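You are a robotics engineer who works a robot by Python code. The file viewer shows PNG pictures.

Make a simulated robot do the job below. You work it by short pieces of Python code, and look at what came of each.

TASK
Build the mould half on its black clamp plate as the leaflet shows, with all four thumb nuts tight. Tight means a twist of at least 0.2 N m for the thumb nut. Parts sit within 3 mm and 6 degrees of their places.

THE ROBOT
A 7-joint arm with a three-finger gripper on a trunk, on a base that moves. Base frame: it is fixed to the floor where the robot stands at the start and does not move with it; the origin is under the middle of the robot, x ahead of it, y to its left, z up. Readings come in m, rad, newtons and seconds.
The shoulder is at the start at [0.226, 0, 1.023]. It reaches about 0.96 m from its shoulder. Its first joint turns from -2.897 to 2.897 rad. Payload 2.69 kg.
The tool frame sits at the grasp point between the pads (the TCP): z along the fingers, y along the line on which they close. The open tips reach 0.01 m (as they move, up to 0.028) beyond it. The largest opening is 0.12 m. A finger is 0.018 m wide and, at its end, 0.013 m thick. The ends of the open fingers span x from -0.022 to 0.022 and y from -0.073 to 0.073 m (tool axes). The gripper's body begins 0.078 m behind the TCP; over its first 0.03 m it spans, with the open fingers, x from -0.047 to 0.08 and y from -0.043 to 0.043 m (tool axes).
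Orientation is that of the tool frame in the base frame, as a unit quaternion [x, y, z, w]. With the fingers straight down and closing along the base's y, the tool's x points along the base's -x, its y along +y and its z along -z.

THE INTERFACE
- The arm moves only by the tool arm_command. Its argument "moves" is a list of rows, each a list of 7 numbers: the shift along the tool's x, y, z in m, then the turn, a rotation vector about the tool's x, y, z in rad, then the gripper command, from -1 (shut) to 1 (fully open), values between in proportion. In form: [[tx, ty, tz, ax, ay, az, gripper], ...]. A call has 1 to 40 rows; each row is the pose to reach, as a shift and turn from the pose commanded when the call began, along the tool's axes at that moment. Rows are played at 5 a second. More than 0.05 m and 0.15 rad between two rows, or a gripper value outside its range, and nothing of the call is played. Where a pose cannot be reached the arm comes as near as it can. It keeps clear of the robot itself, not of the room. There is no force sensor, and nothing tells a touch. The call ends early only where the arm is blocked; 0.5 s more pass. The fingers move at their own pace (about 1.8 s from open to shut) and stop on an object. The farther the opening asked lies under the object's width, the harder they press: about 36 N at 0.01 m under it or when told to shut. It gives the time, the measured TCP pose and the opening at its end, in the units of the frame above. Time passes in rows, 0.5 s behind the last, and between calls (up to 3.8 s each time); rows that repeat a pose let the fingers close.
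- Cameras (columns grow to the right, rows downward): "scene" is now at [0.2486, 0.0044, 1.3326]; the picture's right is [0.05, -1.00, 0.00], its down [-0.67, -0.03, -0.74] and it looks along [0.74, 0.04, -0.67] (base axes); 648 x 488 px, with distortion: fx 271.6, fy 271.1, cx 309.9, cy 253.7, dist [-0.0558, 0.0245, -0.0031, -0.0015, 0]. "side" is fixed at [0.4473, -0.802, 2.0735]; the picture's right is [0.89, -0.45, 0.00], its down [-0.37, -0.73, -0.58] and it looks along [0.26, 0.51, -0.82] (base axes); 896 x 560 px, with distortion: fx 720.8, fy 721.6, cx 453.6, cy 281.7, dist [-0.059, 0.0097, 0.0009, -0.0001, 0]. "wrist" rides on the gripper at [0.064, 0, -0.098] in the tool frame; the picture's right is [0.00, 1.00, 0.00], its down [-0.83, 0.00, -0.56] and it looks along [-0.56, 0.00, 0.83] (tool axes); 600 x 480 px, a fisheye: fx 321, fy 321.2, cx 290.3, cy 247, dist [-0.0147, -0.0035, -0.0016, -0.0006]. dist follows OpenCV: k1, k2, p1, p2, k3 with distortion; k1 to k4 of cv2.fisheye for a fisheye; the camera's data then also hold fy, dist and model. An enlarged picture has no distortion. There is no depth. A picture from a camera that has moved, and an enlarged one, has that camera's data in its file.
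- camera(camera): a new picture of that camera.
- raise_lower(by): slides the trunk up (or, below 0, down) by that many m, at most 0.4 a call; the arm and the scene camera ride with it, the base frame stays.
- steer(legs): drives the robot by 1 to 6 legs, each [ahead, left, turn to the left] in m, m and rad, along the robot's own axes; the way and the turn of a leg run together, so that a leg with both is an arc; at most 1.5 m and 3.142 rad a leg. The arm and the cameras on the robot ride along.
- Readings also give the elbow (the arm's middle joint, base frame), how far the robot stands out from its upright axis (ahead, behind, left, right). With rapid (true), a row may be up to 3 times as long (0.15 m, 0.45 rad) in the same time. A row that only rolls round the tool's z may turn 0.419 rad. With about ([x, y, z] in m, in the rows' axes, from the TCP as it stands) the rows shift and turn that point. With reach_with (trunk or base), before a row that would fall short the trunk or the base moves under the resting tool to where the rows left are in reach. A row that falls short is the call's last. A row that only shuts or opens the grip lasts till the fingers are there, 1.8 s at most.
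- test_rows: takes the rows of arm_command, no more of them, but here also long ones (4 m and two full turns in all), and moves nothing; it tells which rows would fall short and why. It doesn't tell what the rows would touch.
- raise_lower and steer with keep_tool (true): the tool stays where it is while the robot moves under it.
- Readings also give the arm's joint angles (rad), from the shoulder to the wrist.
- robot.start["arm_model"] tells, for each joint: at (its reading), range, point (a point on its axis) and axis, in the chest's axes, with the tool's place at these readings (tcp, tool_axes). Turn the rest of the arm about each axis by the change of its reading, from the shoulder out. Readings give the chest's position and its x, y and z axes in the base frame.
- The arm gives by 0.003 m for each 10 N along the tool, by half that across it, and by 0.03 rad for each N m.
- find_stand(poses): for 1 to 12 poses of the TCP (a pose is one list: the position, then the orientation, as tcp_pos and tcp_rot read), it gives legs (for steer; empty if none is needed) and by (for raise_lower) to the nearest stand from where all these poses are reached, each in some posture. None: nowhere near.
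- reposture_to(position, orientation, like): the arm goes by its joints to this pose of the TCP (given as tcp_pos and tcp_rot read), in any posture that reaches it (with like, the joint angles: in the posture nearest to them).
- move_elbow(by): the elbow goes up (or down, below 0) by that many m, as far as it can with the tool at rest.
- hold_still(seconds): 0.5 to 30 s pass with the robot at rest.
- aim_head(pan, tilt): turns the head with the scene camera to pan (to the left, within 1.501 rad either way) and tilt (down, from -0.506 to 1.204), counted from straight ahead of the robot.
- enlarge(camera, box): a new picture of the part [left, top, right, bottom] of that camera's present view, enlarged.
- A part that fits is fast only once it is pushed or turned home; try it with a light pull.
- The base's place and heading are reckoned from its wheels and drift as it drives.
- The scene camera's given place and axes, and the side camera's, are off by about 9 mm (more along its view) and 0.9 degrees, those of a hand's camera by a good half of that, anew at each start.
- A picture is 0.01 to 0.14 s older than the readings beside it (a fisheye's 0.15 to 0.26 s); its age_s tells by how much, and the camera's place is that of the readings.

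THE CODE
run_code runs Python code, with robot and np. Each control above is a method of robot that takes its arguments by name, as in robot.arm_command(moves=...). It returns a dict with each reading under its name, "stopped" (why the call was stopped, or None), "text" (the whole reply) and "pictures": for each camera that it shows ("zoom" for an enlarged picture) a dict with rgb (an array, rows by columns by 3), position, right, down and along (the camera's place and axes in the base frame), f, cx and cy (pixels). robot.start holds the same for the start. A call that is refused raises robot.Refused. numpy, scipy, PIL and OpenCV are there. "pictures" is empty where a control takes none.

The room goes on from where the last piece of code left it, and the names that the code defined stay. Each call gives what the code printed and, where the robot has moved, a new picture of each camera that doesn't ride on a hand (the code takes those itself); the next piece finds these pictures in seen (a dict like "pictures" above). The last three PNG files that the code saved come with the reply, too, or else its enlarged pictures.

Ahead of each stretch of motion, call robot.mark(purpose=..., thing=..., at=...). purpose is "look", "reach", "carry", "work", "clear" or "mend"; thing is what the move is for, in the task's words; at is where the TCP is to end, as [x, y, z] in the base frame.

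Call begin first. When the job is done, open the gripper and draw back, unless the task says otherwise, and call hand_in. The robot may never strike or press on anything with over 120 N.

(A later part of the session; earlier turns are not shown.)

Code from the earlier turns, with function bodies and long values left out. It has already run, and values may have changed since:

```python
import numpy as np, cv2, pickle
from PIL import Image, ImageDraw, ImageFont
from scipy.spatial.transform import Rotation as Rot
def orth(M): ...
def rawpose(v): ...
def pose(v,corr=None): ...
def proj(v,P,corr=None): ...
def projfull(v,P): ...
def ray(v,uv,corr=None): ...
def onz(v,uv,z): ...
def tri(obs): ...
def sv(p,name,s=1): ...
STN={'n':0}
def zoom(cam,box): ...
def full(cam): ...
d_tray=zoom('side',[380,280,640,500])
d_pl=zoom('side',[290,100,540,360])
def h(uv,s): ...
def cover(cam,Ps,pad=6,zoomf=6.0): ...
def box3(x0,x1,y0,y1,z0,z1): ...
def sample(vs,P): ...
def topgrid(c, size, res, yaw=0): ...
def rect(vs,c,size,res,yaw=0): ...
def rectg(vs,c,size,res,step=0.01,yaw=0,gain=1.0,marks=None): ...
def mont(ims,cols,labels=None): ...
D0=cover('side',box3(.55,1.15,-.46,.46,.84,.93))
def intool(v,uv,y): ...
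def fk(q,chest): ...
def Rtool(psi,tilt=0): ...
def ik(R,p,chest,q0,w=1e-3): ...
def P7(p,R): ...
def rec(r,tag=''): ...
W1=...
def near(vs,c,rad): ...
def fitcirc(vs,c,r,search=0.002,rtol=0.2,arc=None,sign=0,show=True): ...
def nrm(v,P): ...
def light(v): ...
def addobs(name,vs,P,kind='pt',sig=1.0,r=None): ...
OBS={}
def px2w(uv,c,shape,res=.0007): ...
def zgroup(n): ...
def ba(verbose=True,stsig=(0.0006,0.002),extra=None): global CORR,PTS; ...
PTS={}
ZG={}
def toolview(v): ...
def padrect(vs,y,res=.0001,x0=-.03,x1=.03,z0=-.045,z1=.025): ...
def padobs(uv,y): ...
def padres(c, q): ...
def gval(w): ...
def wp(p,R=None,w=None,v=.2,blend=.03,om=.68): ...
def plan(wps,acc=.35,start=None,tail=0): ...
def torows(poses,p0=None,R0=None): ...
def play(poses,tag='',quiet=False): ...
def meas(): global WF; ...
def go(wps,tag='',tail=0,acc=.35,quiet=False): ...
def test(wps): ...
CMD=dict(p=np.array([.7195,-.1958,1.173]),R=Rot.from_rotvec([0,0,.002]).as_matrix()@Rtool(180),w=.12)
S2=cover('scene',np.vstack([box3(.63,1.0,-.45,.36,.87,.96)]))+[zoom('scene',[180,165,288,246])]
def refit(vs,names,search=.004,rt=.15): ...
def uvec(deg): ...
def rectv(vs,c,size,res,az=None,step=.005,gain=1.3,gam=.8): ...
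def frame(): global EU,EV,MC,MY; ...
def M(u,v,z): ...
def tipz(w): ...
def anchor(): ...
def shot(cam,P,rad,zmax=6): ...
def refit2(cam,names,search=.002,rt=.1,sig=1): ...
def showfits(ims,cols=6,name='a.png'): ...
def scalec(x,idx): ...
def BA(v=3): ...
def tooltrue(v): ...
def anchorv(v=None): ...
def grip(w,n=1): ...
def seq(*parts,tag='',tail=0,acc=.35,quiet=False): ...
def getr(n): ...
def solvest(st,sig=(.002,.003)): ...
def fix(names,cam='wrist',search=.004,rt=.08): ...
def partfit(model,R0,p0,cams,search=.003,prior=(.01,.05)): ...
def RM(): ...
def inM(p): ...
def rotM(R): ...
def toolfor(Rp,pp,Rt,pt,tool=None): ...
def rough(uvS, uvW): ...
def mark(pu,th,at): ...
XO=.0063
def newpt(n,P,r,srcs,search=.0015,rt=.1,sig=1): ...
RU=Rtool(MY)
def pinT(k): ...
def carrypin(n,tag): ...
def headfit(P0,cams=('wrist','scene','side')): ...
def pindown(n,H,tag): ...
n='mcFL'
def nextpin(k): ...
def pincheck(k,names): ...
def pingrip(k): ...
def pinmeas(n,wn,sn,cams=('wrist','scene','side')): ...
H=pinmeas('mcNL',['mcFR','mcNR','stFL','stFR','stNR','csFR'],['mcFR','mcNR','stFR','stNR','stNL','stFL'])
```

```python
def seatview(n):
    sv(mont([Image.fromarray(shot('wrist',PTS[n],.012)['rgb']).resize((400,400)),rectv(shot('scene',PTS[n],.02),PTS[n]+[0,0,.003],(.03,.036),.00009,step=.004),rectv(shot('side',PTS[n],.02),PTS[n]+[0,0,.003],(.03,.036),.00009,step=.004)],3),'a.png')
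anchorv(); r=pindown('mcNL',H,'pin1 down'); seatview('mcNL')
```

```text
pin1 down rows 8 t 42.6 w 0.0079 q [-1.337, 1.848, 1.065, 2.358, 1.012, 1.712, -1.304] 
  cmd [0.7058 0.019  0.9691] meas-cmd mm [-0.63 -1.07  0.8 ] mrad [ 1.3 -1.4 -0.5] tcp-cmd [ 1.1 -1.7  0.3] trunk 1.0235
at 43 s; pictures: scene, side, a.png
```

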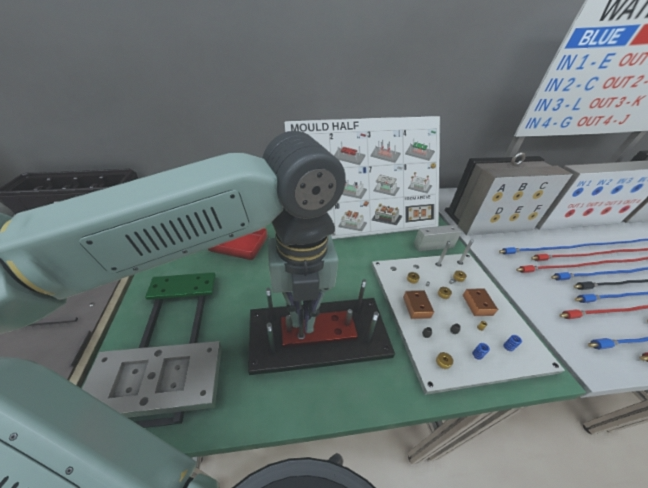

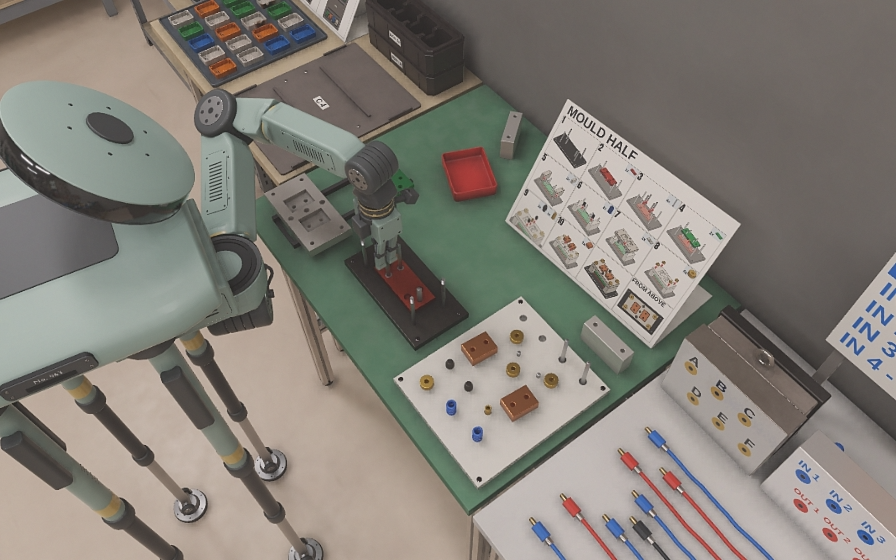

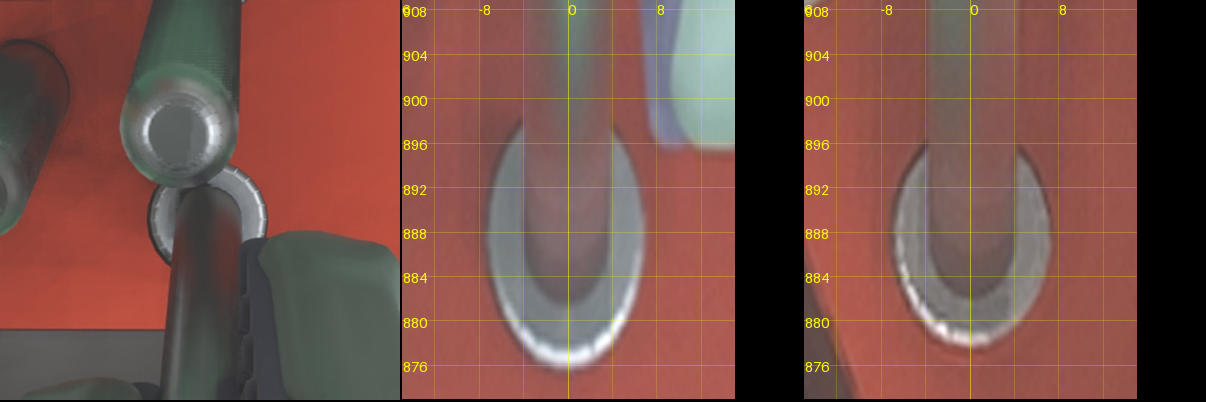

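```python
r=nextpin(2); sv(WF,'a.png',1.2)
pincheck(2,['pp0','pp1','pp3','tsFL','tsFR','pt3'])
```

```text
at pin2 rows 21 t 47.7 w 0.0274 q [-0.157, 1.906, 1.548, 1.344, 1.25, 1.663, -1.368] 
  cmd [ 0.9227 -0.3016  0.949 ] meas-cmd mm [-1.03 -2.33  2.96] mrad [-0.2 -1.8 -1.2] tcp-cmd [-2.5 -2.2  2.4] trunk 1.023
wrist station [-1.08  0.92 -1.75  0.11 -0.26 -0.99] [('pp0', 0.1), ('pp1', 0.4), ('pp3', 0.5), ('tsFL', 0.4), ('tsFR', 0.4), ('pt3', 0.5)]
tool-cmd [-2.0904 -1.3415  1.1917] [-0.1314 -2.0294 -2.2121] pin in tool [ 8.5013 -0.8075  5.3784]
at 48 s; pictures: scene, side, a.png, b.png
```

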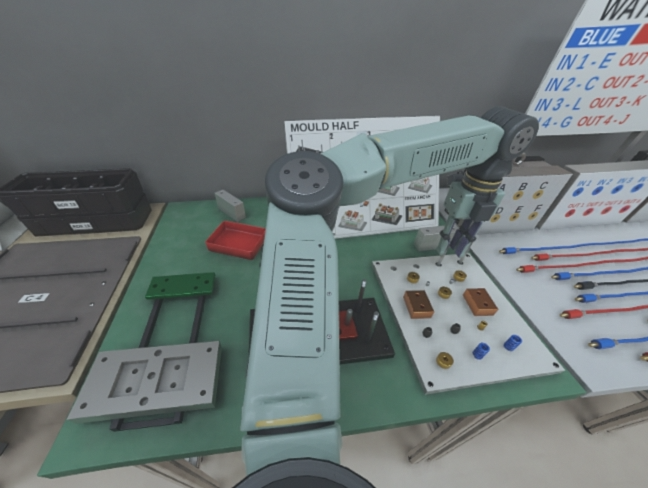

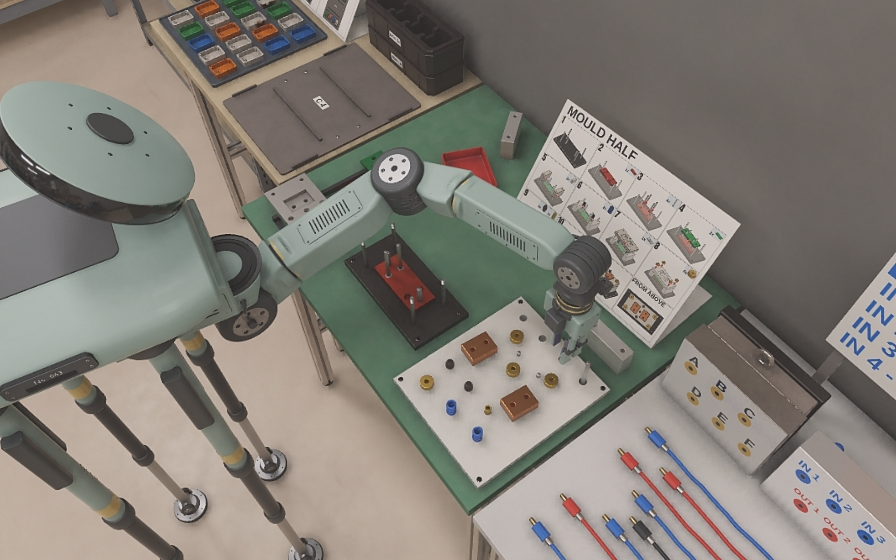

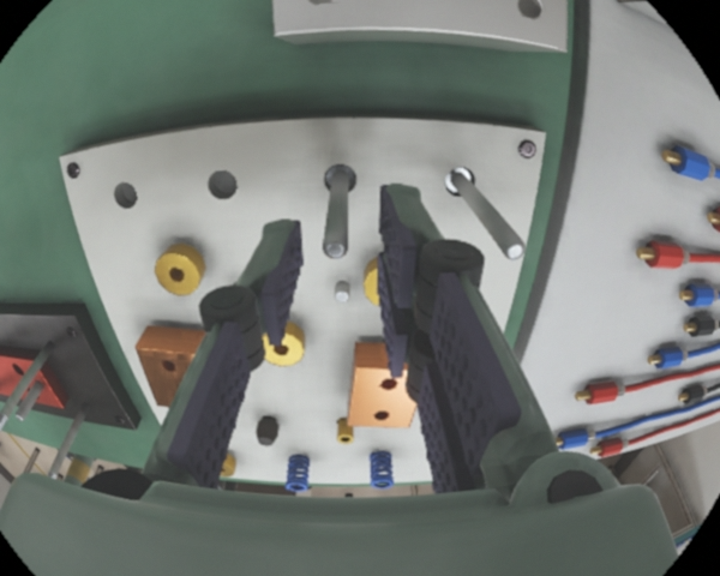

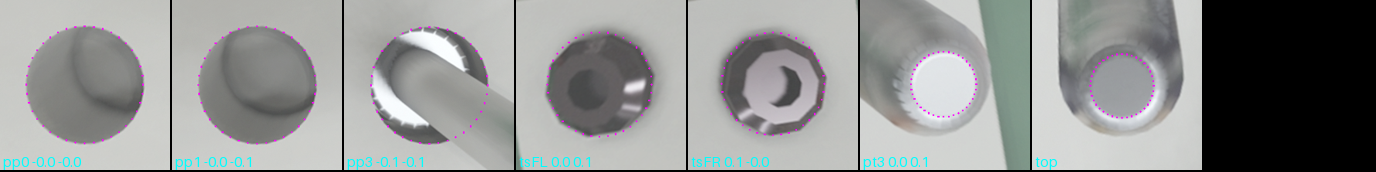

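```python
def pingrip(k):
    anchorv(); g=pinT(k); w=CMD['w']
    r=play([(g,RU,w),(g,RU,0.),(g,RU,0.)],'grip pin%d'%k,quiet=True); print('width',r['width'])
    assert .0072<r['width']<.0095
pingrip(2); r=carrypin('mcFR','pin2 hover'); sv(WF,'a.png',1.2)
H=pinmeas('mcFR',['stFL','stFR','stNL','cuA1','cuA2','nu0','csFR'],['mcNR','stFR','stNR','stNL','stFL'])
```

```text
width 0.0082
pin2 hover rows 22 t 53.8 w 0.0082 q [-1.063, 1.845, 1.101, 2.22, 1.063, 1.754, -1.431] 
  cmd [ 0.7466 -0.0422  0.9825] meas-cmd mm [0.79 0.42 0.22] mrad [-2.4 -0.  -0.1] tcp-cmd [1.9 0.4 0.7] trunk 1.0231
wrist station [ 0.13  0.35 -0.6   0.44 -0.34 -2.04] [('stFL', 0.0), ('stFR', 0.2), ('stNL', 0.1), ('cuA1', 0.5), ('cuA2', 0.1), ('nu0', 0.5), ('csFR', 0.3)]
scene station [ 0.01 -0.19 -0.15 -0.22  0.09 -0.18] [('mcNR', 0.0), ('stFR', 0.0), ('stNR', 0.0), ('stNL', 0.1), ('stFL', 0.1)]
tool-cmd [ 0.9413  0.943  -0.3983] [-1.9368 -0.3868 -2.1282]
wrist [ 16.144  -33.092  900.1017]
scene [ 16.1901 -33.0077 900.1017]
side [ 16.1967 -32.7638 900.1017]
head-target [ 1.259   0.6899 12.2982] [0.1219 0.0512 0.1076] in tool [ 6.4684 -0.0931 81.8289]
at 54 s; pictures: scene, side, a.png, b.png
```

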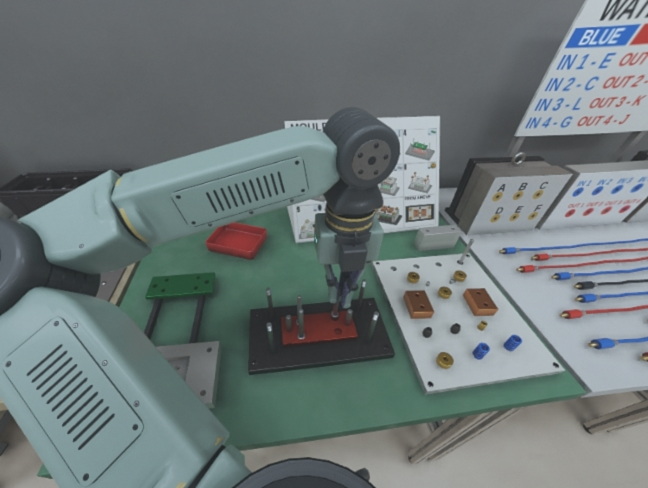

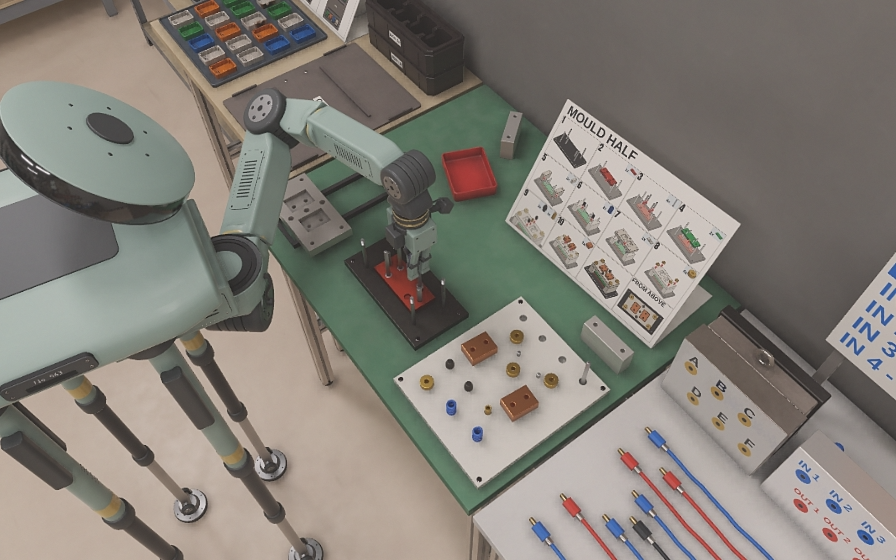

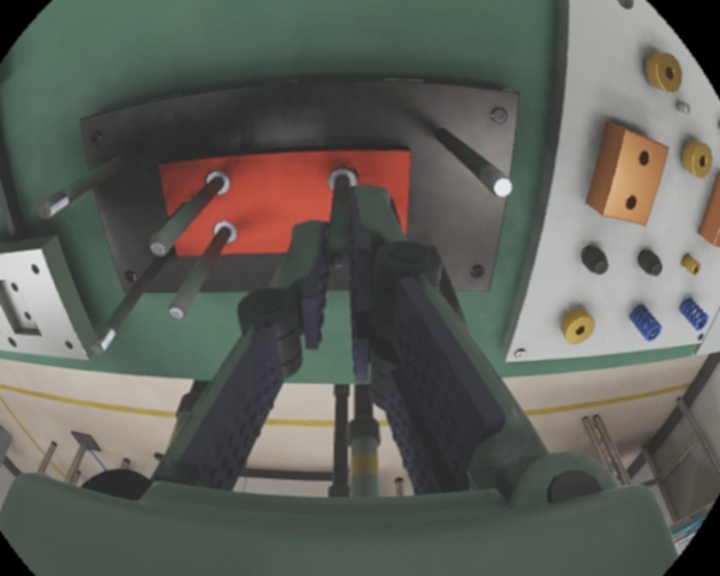

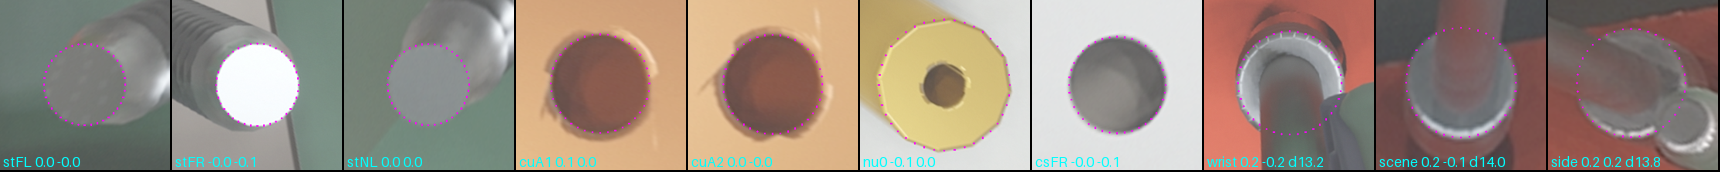

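```python
anchorv(); r=pindown('mcFR',H,'pin2 down'); seatview('mcFR')
```

```text
pin2 down rows 8 t 55.5 w 0.0082 q [-1.061, 1.822, 1.121, 2.241, 1.089, 1.747, -1.443] 
  cmd [ 0.7464 -0.0421  0.9695] meas-cmd mm [ 0.3  -0.77  0.62] mrad [ 1.1 -0.9  1.8] tcp-cmd [0.6 0.6 0.8] trunk 1.022
at 56 s; pictures: scene, side, a.png
```

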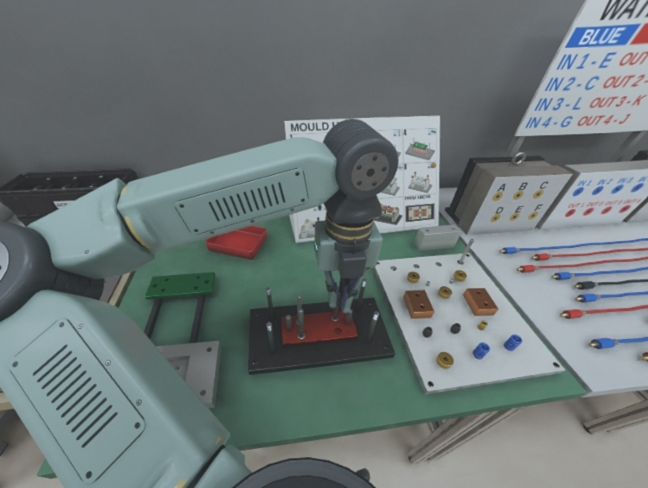

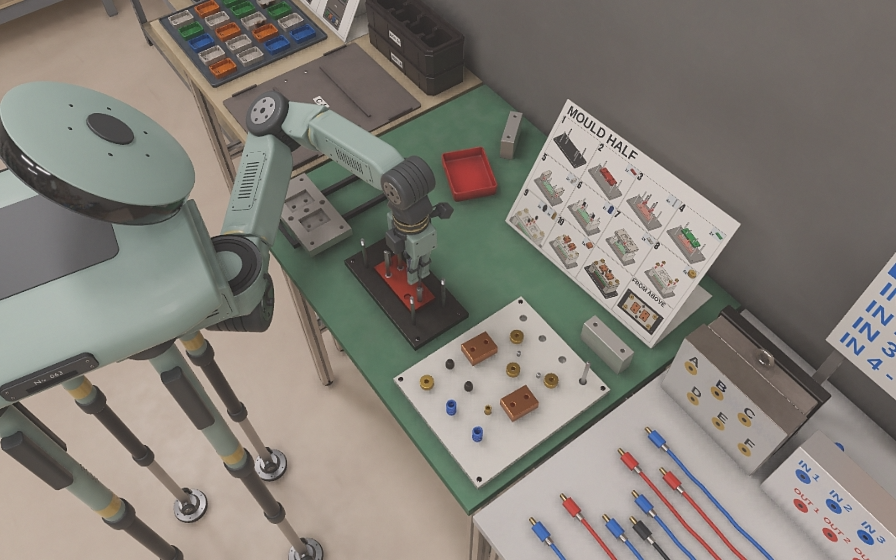

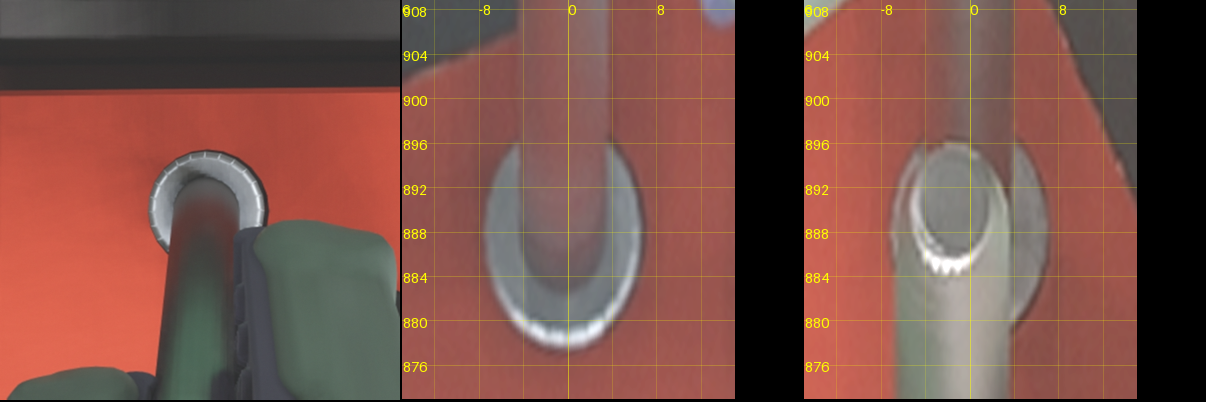

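```python
r=nextpin(3); sv(WF,'a.png',1.2)
pincheck(3,['pp0','pp1','pp2','tsFL','tsFR','nu1'])
```

```text
at pin3 rows 21 t 60.6 w 0.0277 q [0.028, 1.888, 1.6, 1.129, 1.272, 1.677, -1.332] 
  cmd [ 0.9324 -0.3588  0.949 ] meas-cmd mm [ 0.27 -1.41  1.13] mrad [-0.1 -2.3 -1.5] tcp-cmd [ 1.  -1.7  1. ] trunk 1.025
wrist station [ 0.12  1.12 -1.07 -0.34 -1.27 -0.36] [('pp0', 0.3), ('pp1', 0.2), ('pp2', 0.6), ('tsFL', 0.2), ('tsFR', 0.3), ('nu1', 0.7)]
tool-cmd [ 0.5132 -0.3059 -0.0236] [-0.4165 -3.5702 -1.8865] pin in tool [ 5.7155 -0.2809  4.1662]
at 61 s; pictures: scene, side, a.png, b.png
```

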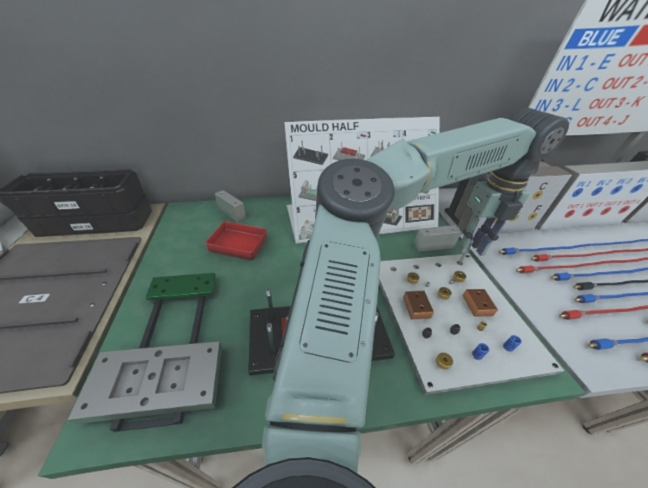

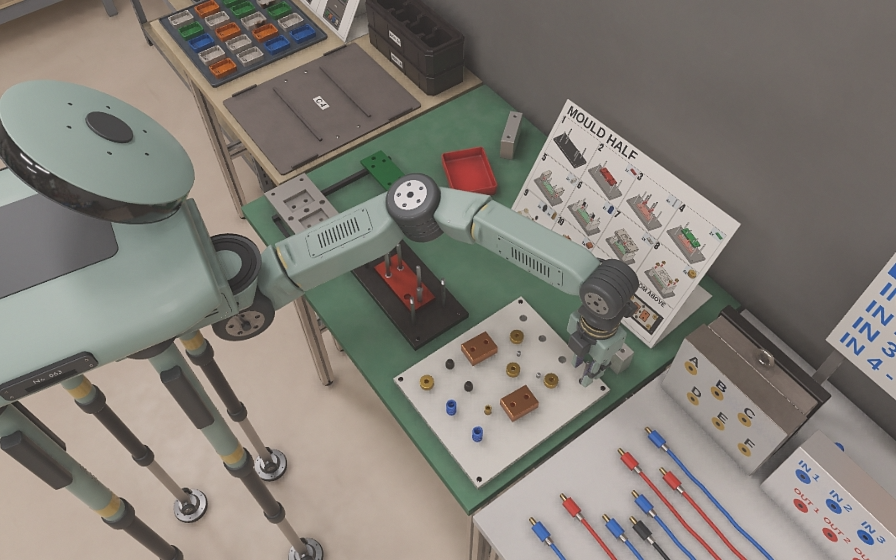

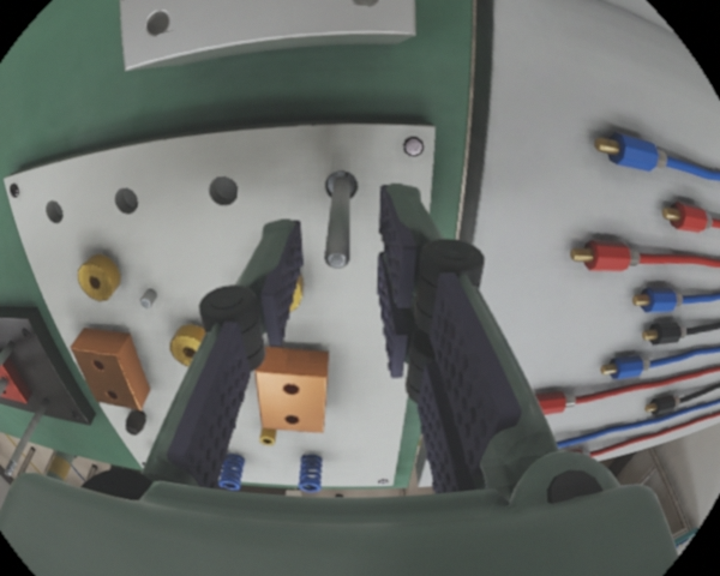

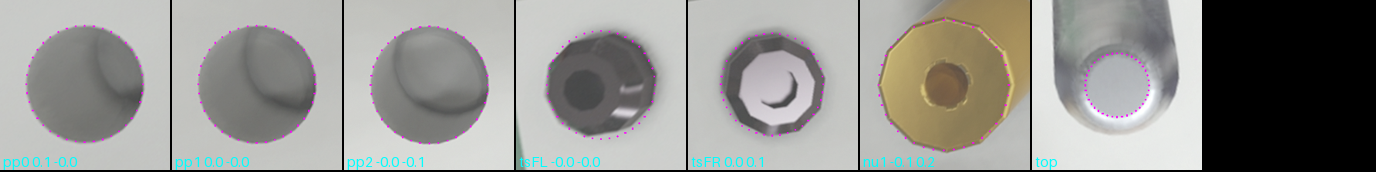

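```python
ims=[]; ZG.update(sa1='sp',sa2='sp',sb1='sp',sb2='sp')
for n,v,uv in (('sa1',d_tray,(997,169)),('sa2',d_tray,(1100,269)),('sb1',d_pl,(976,121)),('sb2',d_pl,(997,54))):
    P=onz(v,h(uv,1.5),.918)
    ims+=newpt(n,P,.0046,[D0,S2]+([W1] if n[1]=='a' else [])+(['wrist'] if n=='sa1' else []),search=.004,sig=2)
showfits(ims,6,'c.png')
for n in ('sa1','sa2','sb1','sb2'):
    PTS[n],e=tri([(o['v'],o['n']) for o in OBS.values() if o['name']==n]); print(n,PTS[n],np.round(e,4))
pingrip(3); r=carrypin('mcNR','pin3 hover'); sv(WF,'a.png',1.2)
H=pinmeas('mcNR',['stFL','stFR','stNL','cuA1','cuA2','nu0','csFR'],['stFR','stNR','stNL','stFL'])
```

```text
sa1 [ 1.0082 -0.2827  0.914 ] [0.0001 0.0001 0.0001 0.0001]
sa2 [ 1.0219 -0.3533  0.9138] [0.     0.0001 0.0001]
sb1 [1.1109 0.2339 0.914 ] [0.0001 0.0001]
sb2 [1.1589 0.2877 0.914 ] [0. 0.]
width 0.0081
pin3 hover rows 23 t 66.6 w 0.0081 q [-1.07, 1.826, 1.042, 2.3, 1.016, 1.768, -1.522] 
  cmd [ 0.717  -0.0472  0.9825] meas-cmd mm [-2.29 -0.65  2.25] mrad [0.2 2.4 5.4] tcp-cmd [-0.4 -0.1  1.1] trunk 1.0234
wrist station [ 0.98  0.83 -1.26 -1.6   0.47 -1.5 ] [('stFL', 0.1), ('stFR', 0.5), ('stNL', 0.1), ('cuA1', 0.5), ('cuA2', 0.3), ('nu0', 0.7), ('csFR', 0.2)]
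scene station [ 0.16 -0.19 -0.47 -0.15 -0.06  0.47] [('stFR', 0.7), ('stNR', 0.3), ('stNL', 0.2), ('stFL', 0.3)]
tool-cmd [-1.373  0.118  1.037] [-1.4044  2.9175  3.8549]
wrist [-16.6334 -33.1083 901.537 ]
scene [-15.8259 -33.0739 901.537 ]
side [-15.975  -32.7182 901.537 ]
head-target [-1.1448  0.6103 14.2876] [0.128  0.1438 0.111 ] in tool [ 6.743  -0.3113 81.2536]
at 67 s; pictures: scene, side, c.png, a.png, b.png
```

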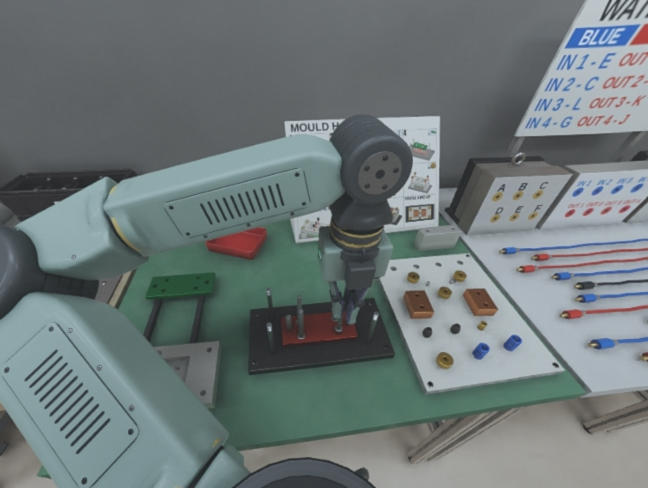

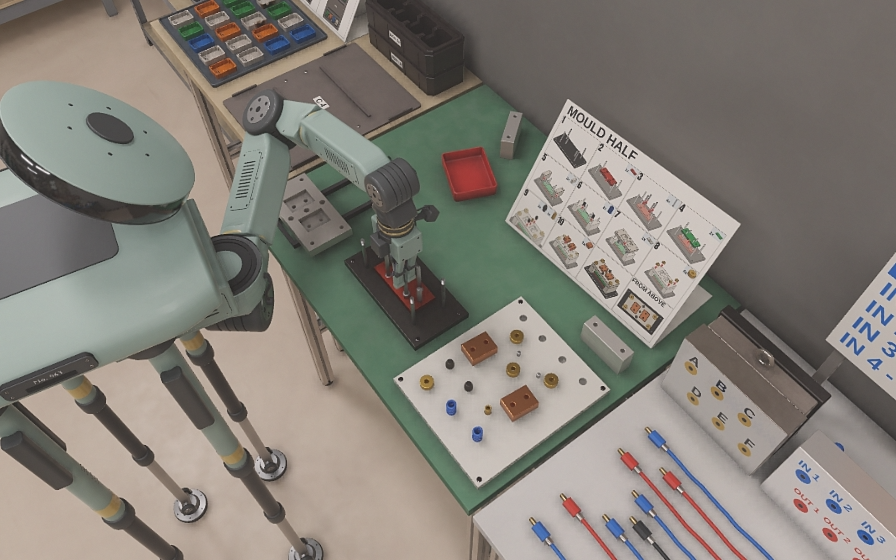

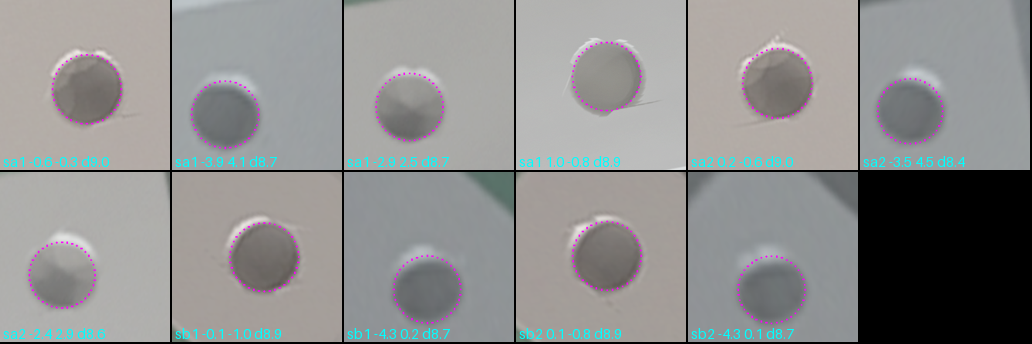

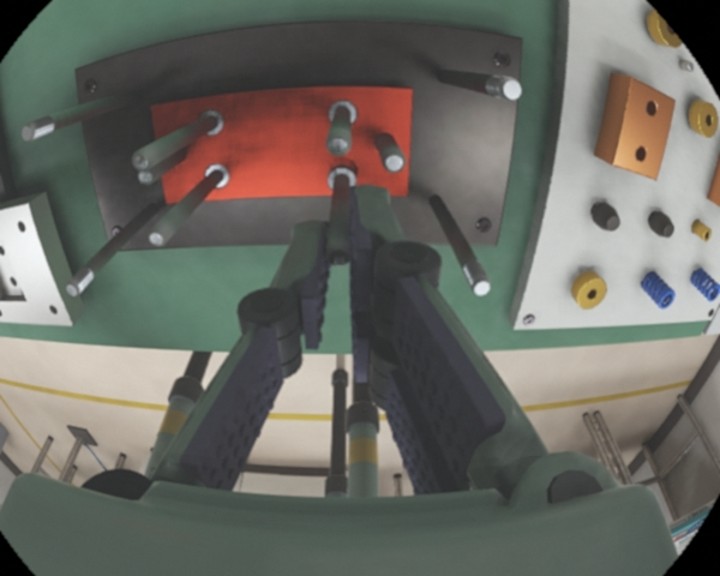

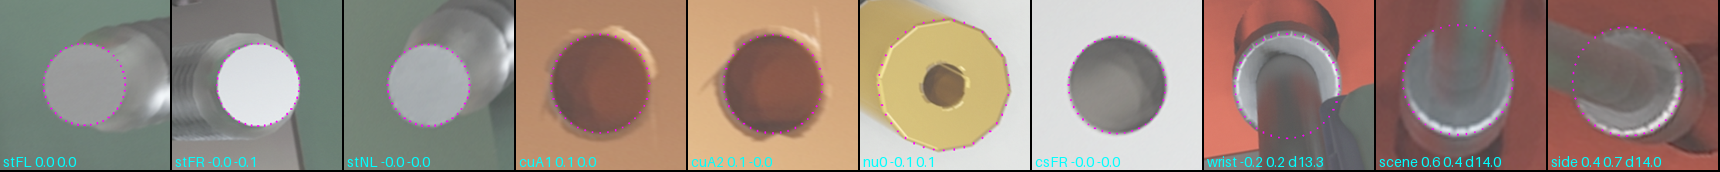

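```python
OBS.pop(('stFR',('scene',STN['n']),'pt'),None)
anchorv(); r=pindown('mcNR',H,'pin3 down'); seatview('mcNR')
```

```text
pin3 down rows 8 t 68.3 w 0.0081 q [-1.072, 1.81, 1.077, 2.32, 1.049, 1.747, -1.524] 
  cmd [ 0.7169 -0.0475  0.9689] meas-cmd mm [ 0.6   0.34 -0.48] mrad [-0.7  1.   1.2] tcp-cmd [ 2.6 -0.2  0.6] trunk 1.0234
at 68 s; pictures: scene, side, a.png
```

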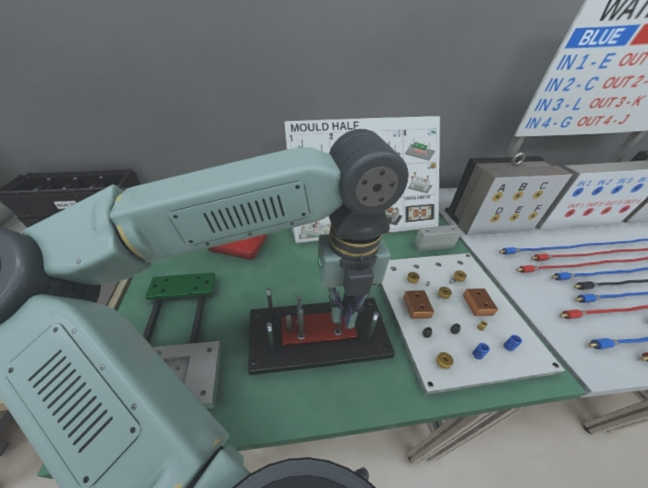

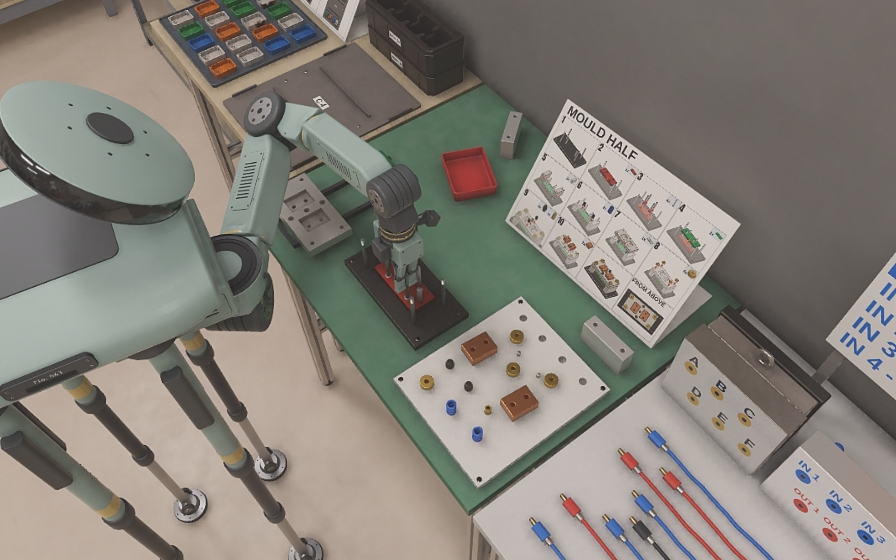

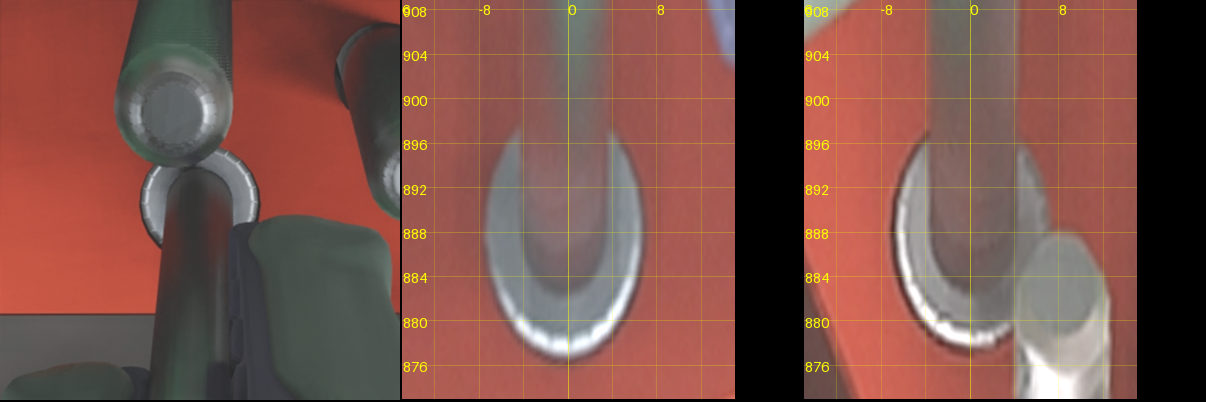

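```python
p=CMD['p'].copy(); mark('clear','ejector pin',p+[0,0,.04]); seq(('g',.022,1),quiet=True)
GC=(PTS['ggL']+PTS['ggR'])/2; RP=Rtool(MY-90); g=np.array([GC[0],GC[1],.8735+tipz(.058)]); mark('reach','green plate',g)
r=go([wp(p+[0,0,.03],v=.1,blend=.003),wp(p+[0,0,.065],blend=.025),wp([g[0]-.01,g[1]-.04,1.02],RP,.076,blend=.08),wp(g+[0,0,.05],blend=.02),wp(g,v=.08)],'at green',tail=3)
sv(WF,'a.png',1.2)
ims=fix(['ggL','ggR','gpFL','gpFR','gpNL','gpNR'],search=.003); p,R=tooltrue(WF); print((p-CMD['p'])*1000,Rot.from_matrix(R@CMD['R'].T).as_rotvec()*1000)
fix(['stFR','stNR','stNL','stFL','nu0','tsNL','ccM'],'scene',search=.001)
for n,m in (('eFL','mcFL'),('eNL','mcNL'),('eFR','mcFR'),('eNR','mcNR')):
    ims+=newpt(n,[*PTS[m][:2],.9652],.0022,['scene','side'],.001,.1,1.5); ZG[n]='ej'
    PTS[n],e=tri([(o['v'],o['n']) for o in OBS.values() if o['name']==n]); print(n,inM(PTS[n])*1000,np.round(e,4))
showfits(ims,7,'b.png')
```

```text
at green rows 25 t 74.2 w 0.0759 q [-1.517, 1.77, 1.447, 1.763, 1.351, 1.655, 1.14] 
  cmd [0.8257 0.2895 0.9003] meas-cmd mm [ 2.31 -1.25  1.16] mrad [-2.3  2.8  1.2] tcp-cmd [ 2.6 -1.6 -0. ] trunk 1.0251
wrist station [-0.65  0.53 -0.67  0.58  0.32 -0.51] [('ggL', 0.1), ('ggR', 0.1), ('gpFL', 0.2), ('gpFR', 0.4), ('gpNL', 0.2), ('gpNR', 0.3)]
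[ 1.6541 -0.6585  0.5249] [-1.7309  3.0798  0.7201]
scene station [-0.07 -0.07 -0.1  -0.23 -0.03 -0.34] [('stFR', 0.3), ('stNR', 0.2), ('stNL', 0.1), ('stFL', 0.1), ('nu0', 0.3), ('tsNL', 0.2), ('ccM', 0.0)]
eFL [ 14.8825  34.1016 964.6707] [0.0002 0.0002]
eNL [-14.8462  34.2459 964.5385] [0.0001 0.0001]
eFR [ 14.9624 -33.5319 964.5667] [0.0001 0.0001]
eNR [-14.8733 -33.6926 964.615 ] [0.0001 0.0001]
at 74 s; pictures: scene, side, a.png, b.png
```

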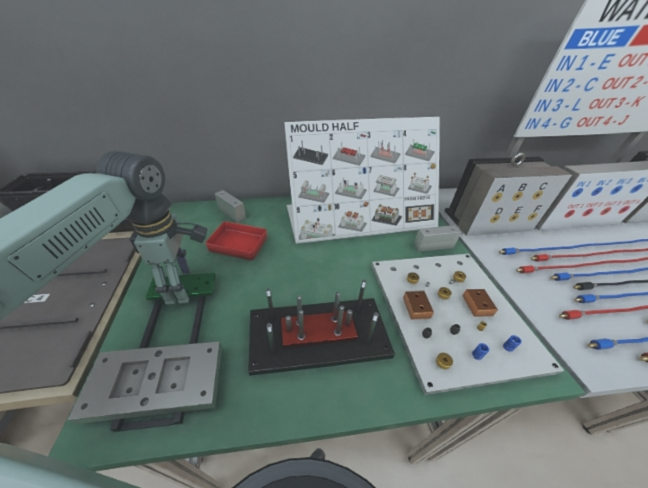

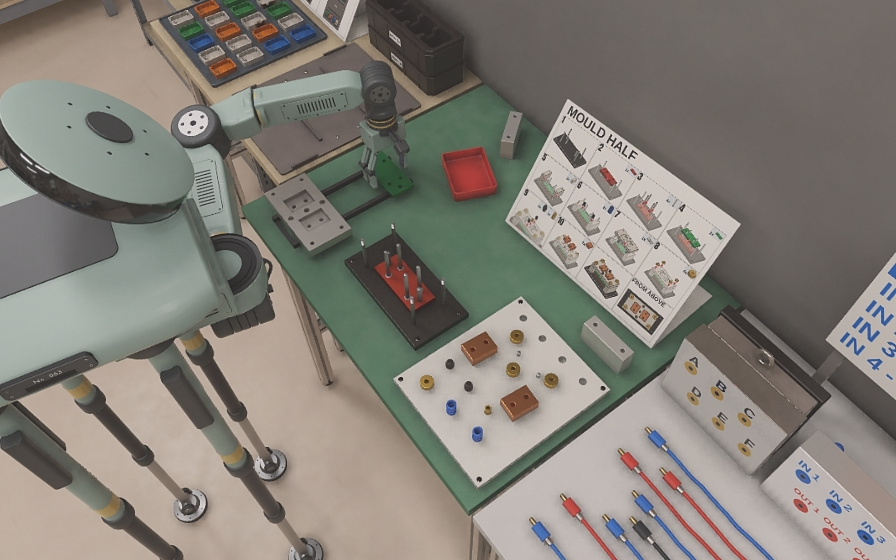

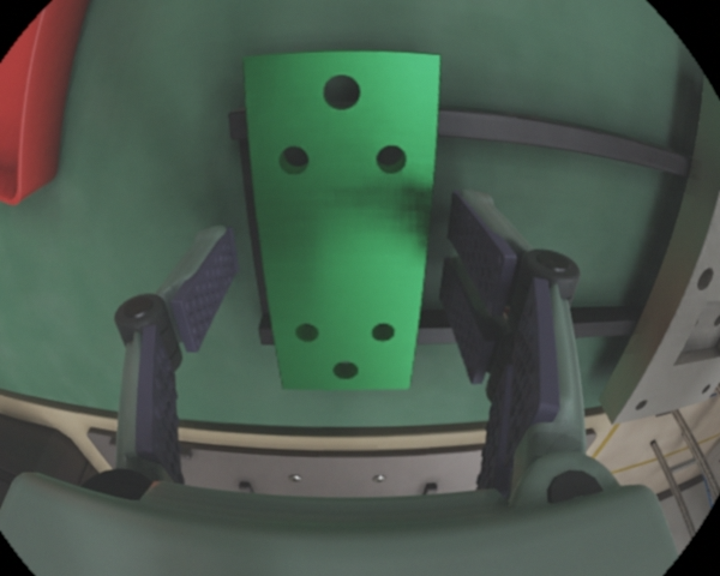

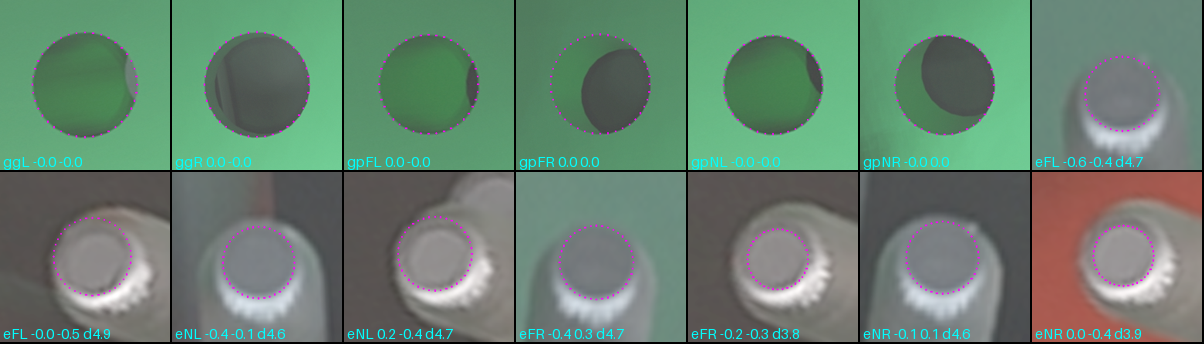

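```python
anchorv(); g=np.array([GC[0],GC[1],.8735+tipz(.058)])
r=play([(g,RP,CMD['w']),(g,RP,.046),(g,RP,.046)],'grip green',quiet=True); print(r['width']); assert .054<r['width']<.060
hv=M(0,0,.9995); mark('carry','green plate',M(0,0,.9165))
r=go([wp(g+[0,0,.13],v=.15,blend=.08),wp(hv+[0,0,.03],blend=.02),wp(hv,v=.08)],'green hover',tail=3)
sv(WF,'a.png',1.5)
```

```text
0.0579
green hover rows 19 t 79.4 w 0.0579 q [-1.236, 1.944, 1.068, 2.246, 0.97, 1.691, 0.262] 
  cmd [ 0.7325 -0.0104  0.9995] meas-cmd mm [-0.12  0.48  0.41] mrad [-0.1 -8.7  0.5] tcp-cmd [-0.7  0.4 -0.4] trunk 1.0244
at 79 s; pictures: scene, side, a.png
```

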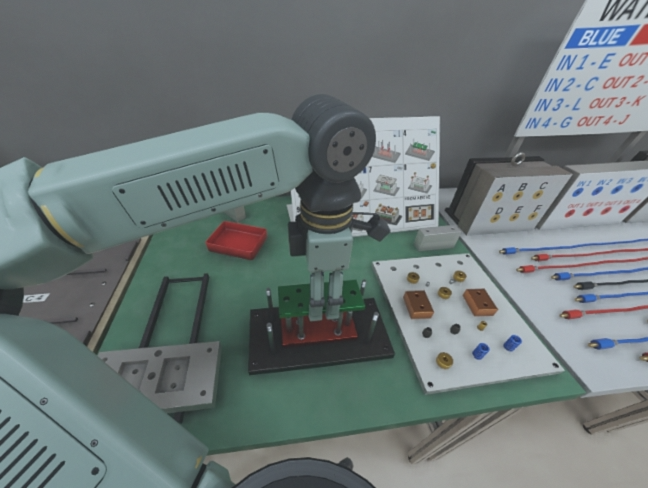

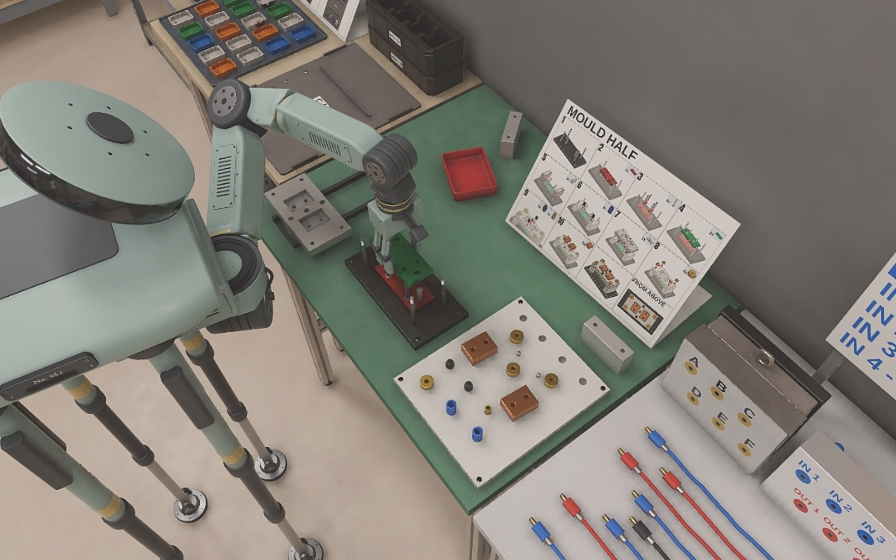

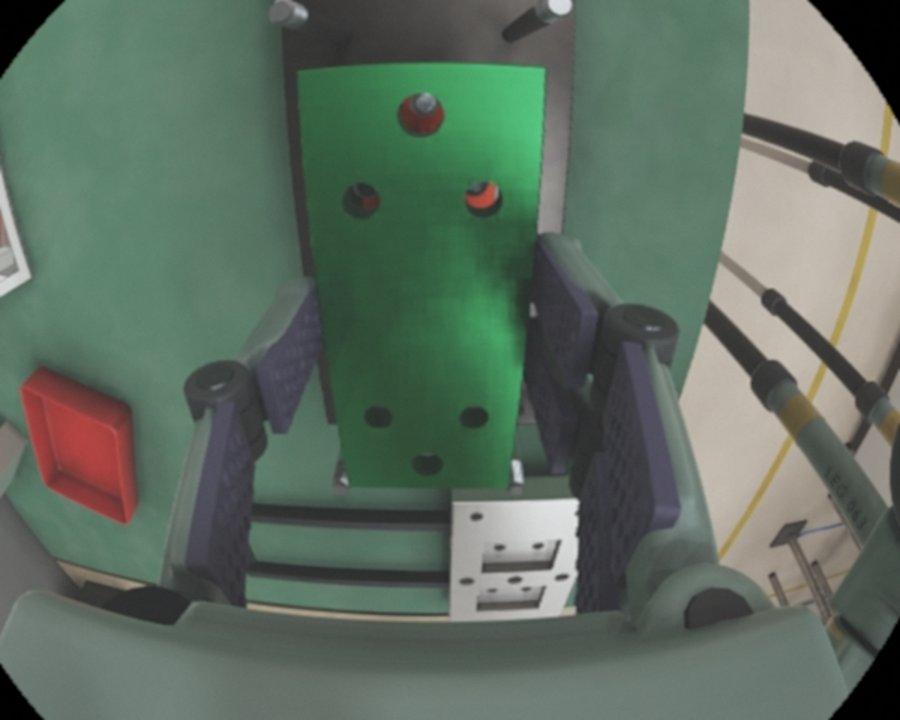

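```python
ims=fix(['guR','stFL','stNL','stFR','stNR','csFR','ccM','ccF'],search=.003)
p,R=tooltrue(WF); print('tool',inM(p)*1000,Rot.from_matrix(R@RP.T).as_rotvec()*1000)
GRN={'L':([0,.055,0],.0054),'R':([0,-.055,0],.0054),'FL':([.015,.034,0],.0046),'FR':([.015,-.034,0],.0046),'NL':([-.015,.034,0],.0046),'NR':([-.015,-.034,0],.0046)}
Rp,pp_,i2=partfit(GRN,RM(),p+[0,0,-.0183],{'wrist':list(GRN),'side':['R','FR','NR']})
print('plate',inM(pp_)*1000,rotM(Rp)*1000,'in tool',R.T@(pp_-p)*1000)
showfits(ims+i2,8)
```

```text
wrist station [-0.75 -0.53 -1.94  1.06  1.44  0.  ] [('guR', 0.5), ('stFL', 0.4), ('stNL', 0.2), ('stFR', 0.3), ('stNR', 0.2), ('csFR', 0.1), ('ccM', 0.2), ('ccF', 0.1)]
tool [ -0.9892   0.2228 998.038 ] [ 0.9804 -7.2286  0.4787]
fit res [('wrL', 0.1), ('wrR', 0.1), ('wrFL', 0.1), ('wrFR', 0.2), ('wrNL', 0.1), ('wrNR', 0.1), ('siR', 0.2), ('siFR', 0.1), ('siNR', 0.3)]
plate [ -0.8117   0.9899 980.1711] [-1.6031 -0.4009 -1.4383] in tool [-0.7714 -0.0476 17.8675]
at 79 s; pictures: a.png
```

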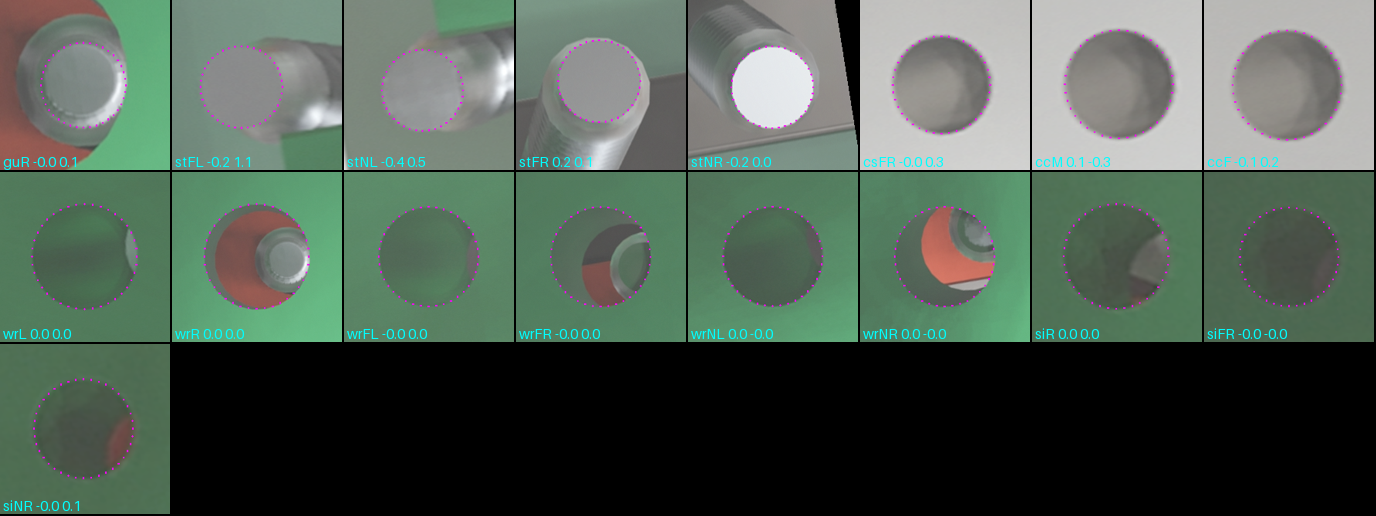

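```python
anchorv()
def tf(z): return toolfor(Rp,pp_,RM(),M(0,.0002,z))
R1=tf(.977)[1]
r=go([wp(tf(.9765)[0],R1,v=.02,blend=.002),wp(tf(.966)[0],v=.025,blend=.003),wp(tf(.942)[0],v=.05,blend=.003),wp(tf(.930)[0],v=.03,blend=.003),wp(tf(.898)[0],v=.05)],'green down',tail=3)
sv(WF,'a.png',1.2); sv(shot('scene',M(0,0,.91),.075),'b.png',1.5)
```

```text
green down rows 15 t 82.5 w 0.0579 q [-1.229, 1.864, 1.257, 2.37, 1.15, 1.567, 0.22] 
  cmd [ 0.7325 -0.011   0.9159] meas-cmd mm [0.22 0.01 0.73] mrad [-1.5  0.1 -1.2] tcp-cmd [ 1.4 -0.1  0.6] trunk 1.0244
at 83 s; pictures: scene, side, a.png, b.png
```

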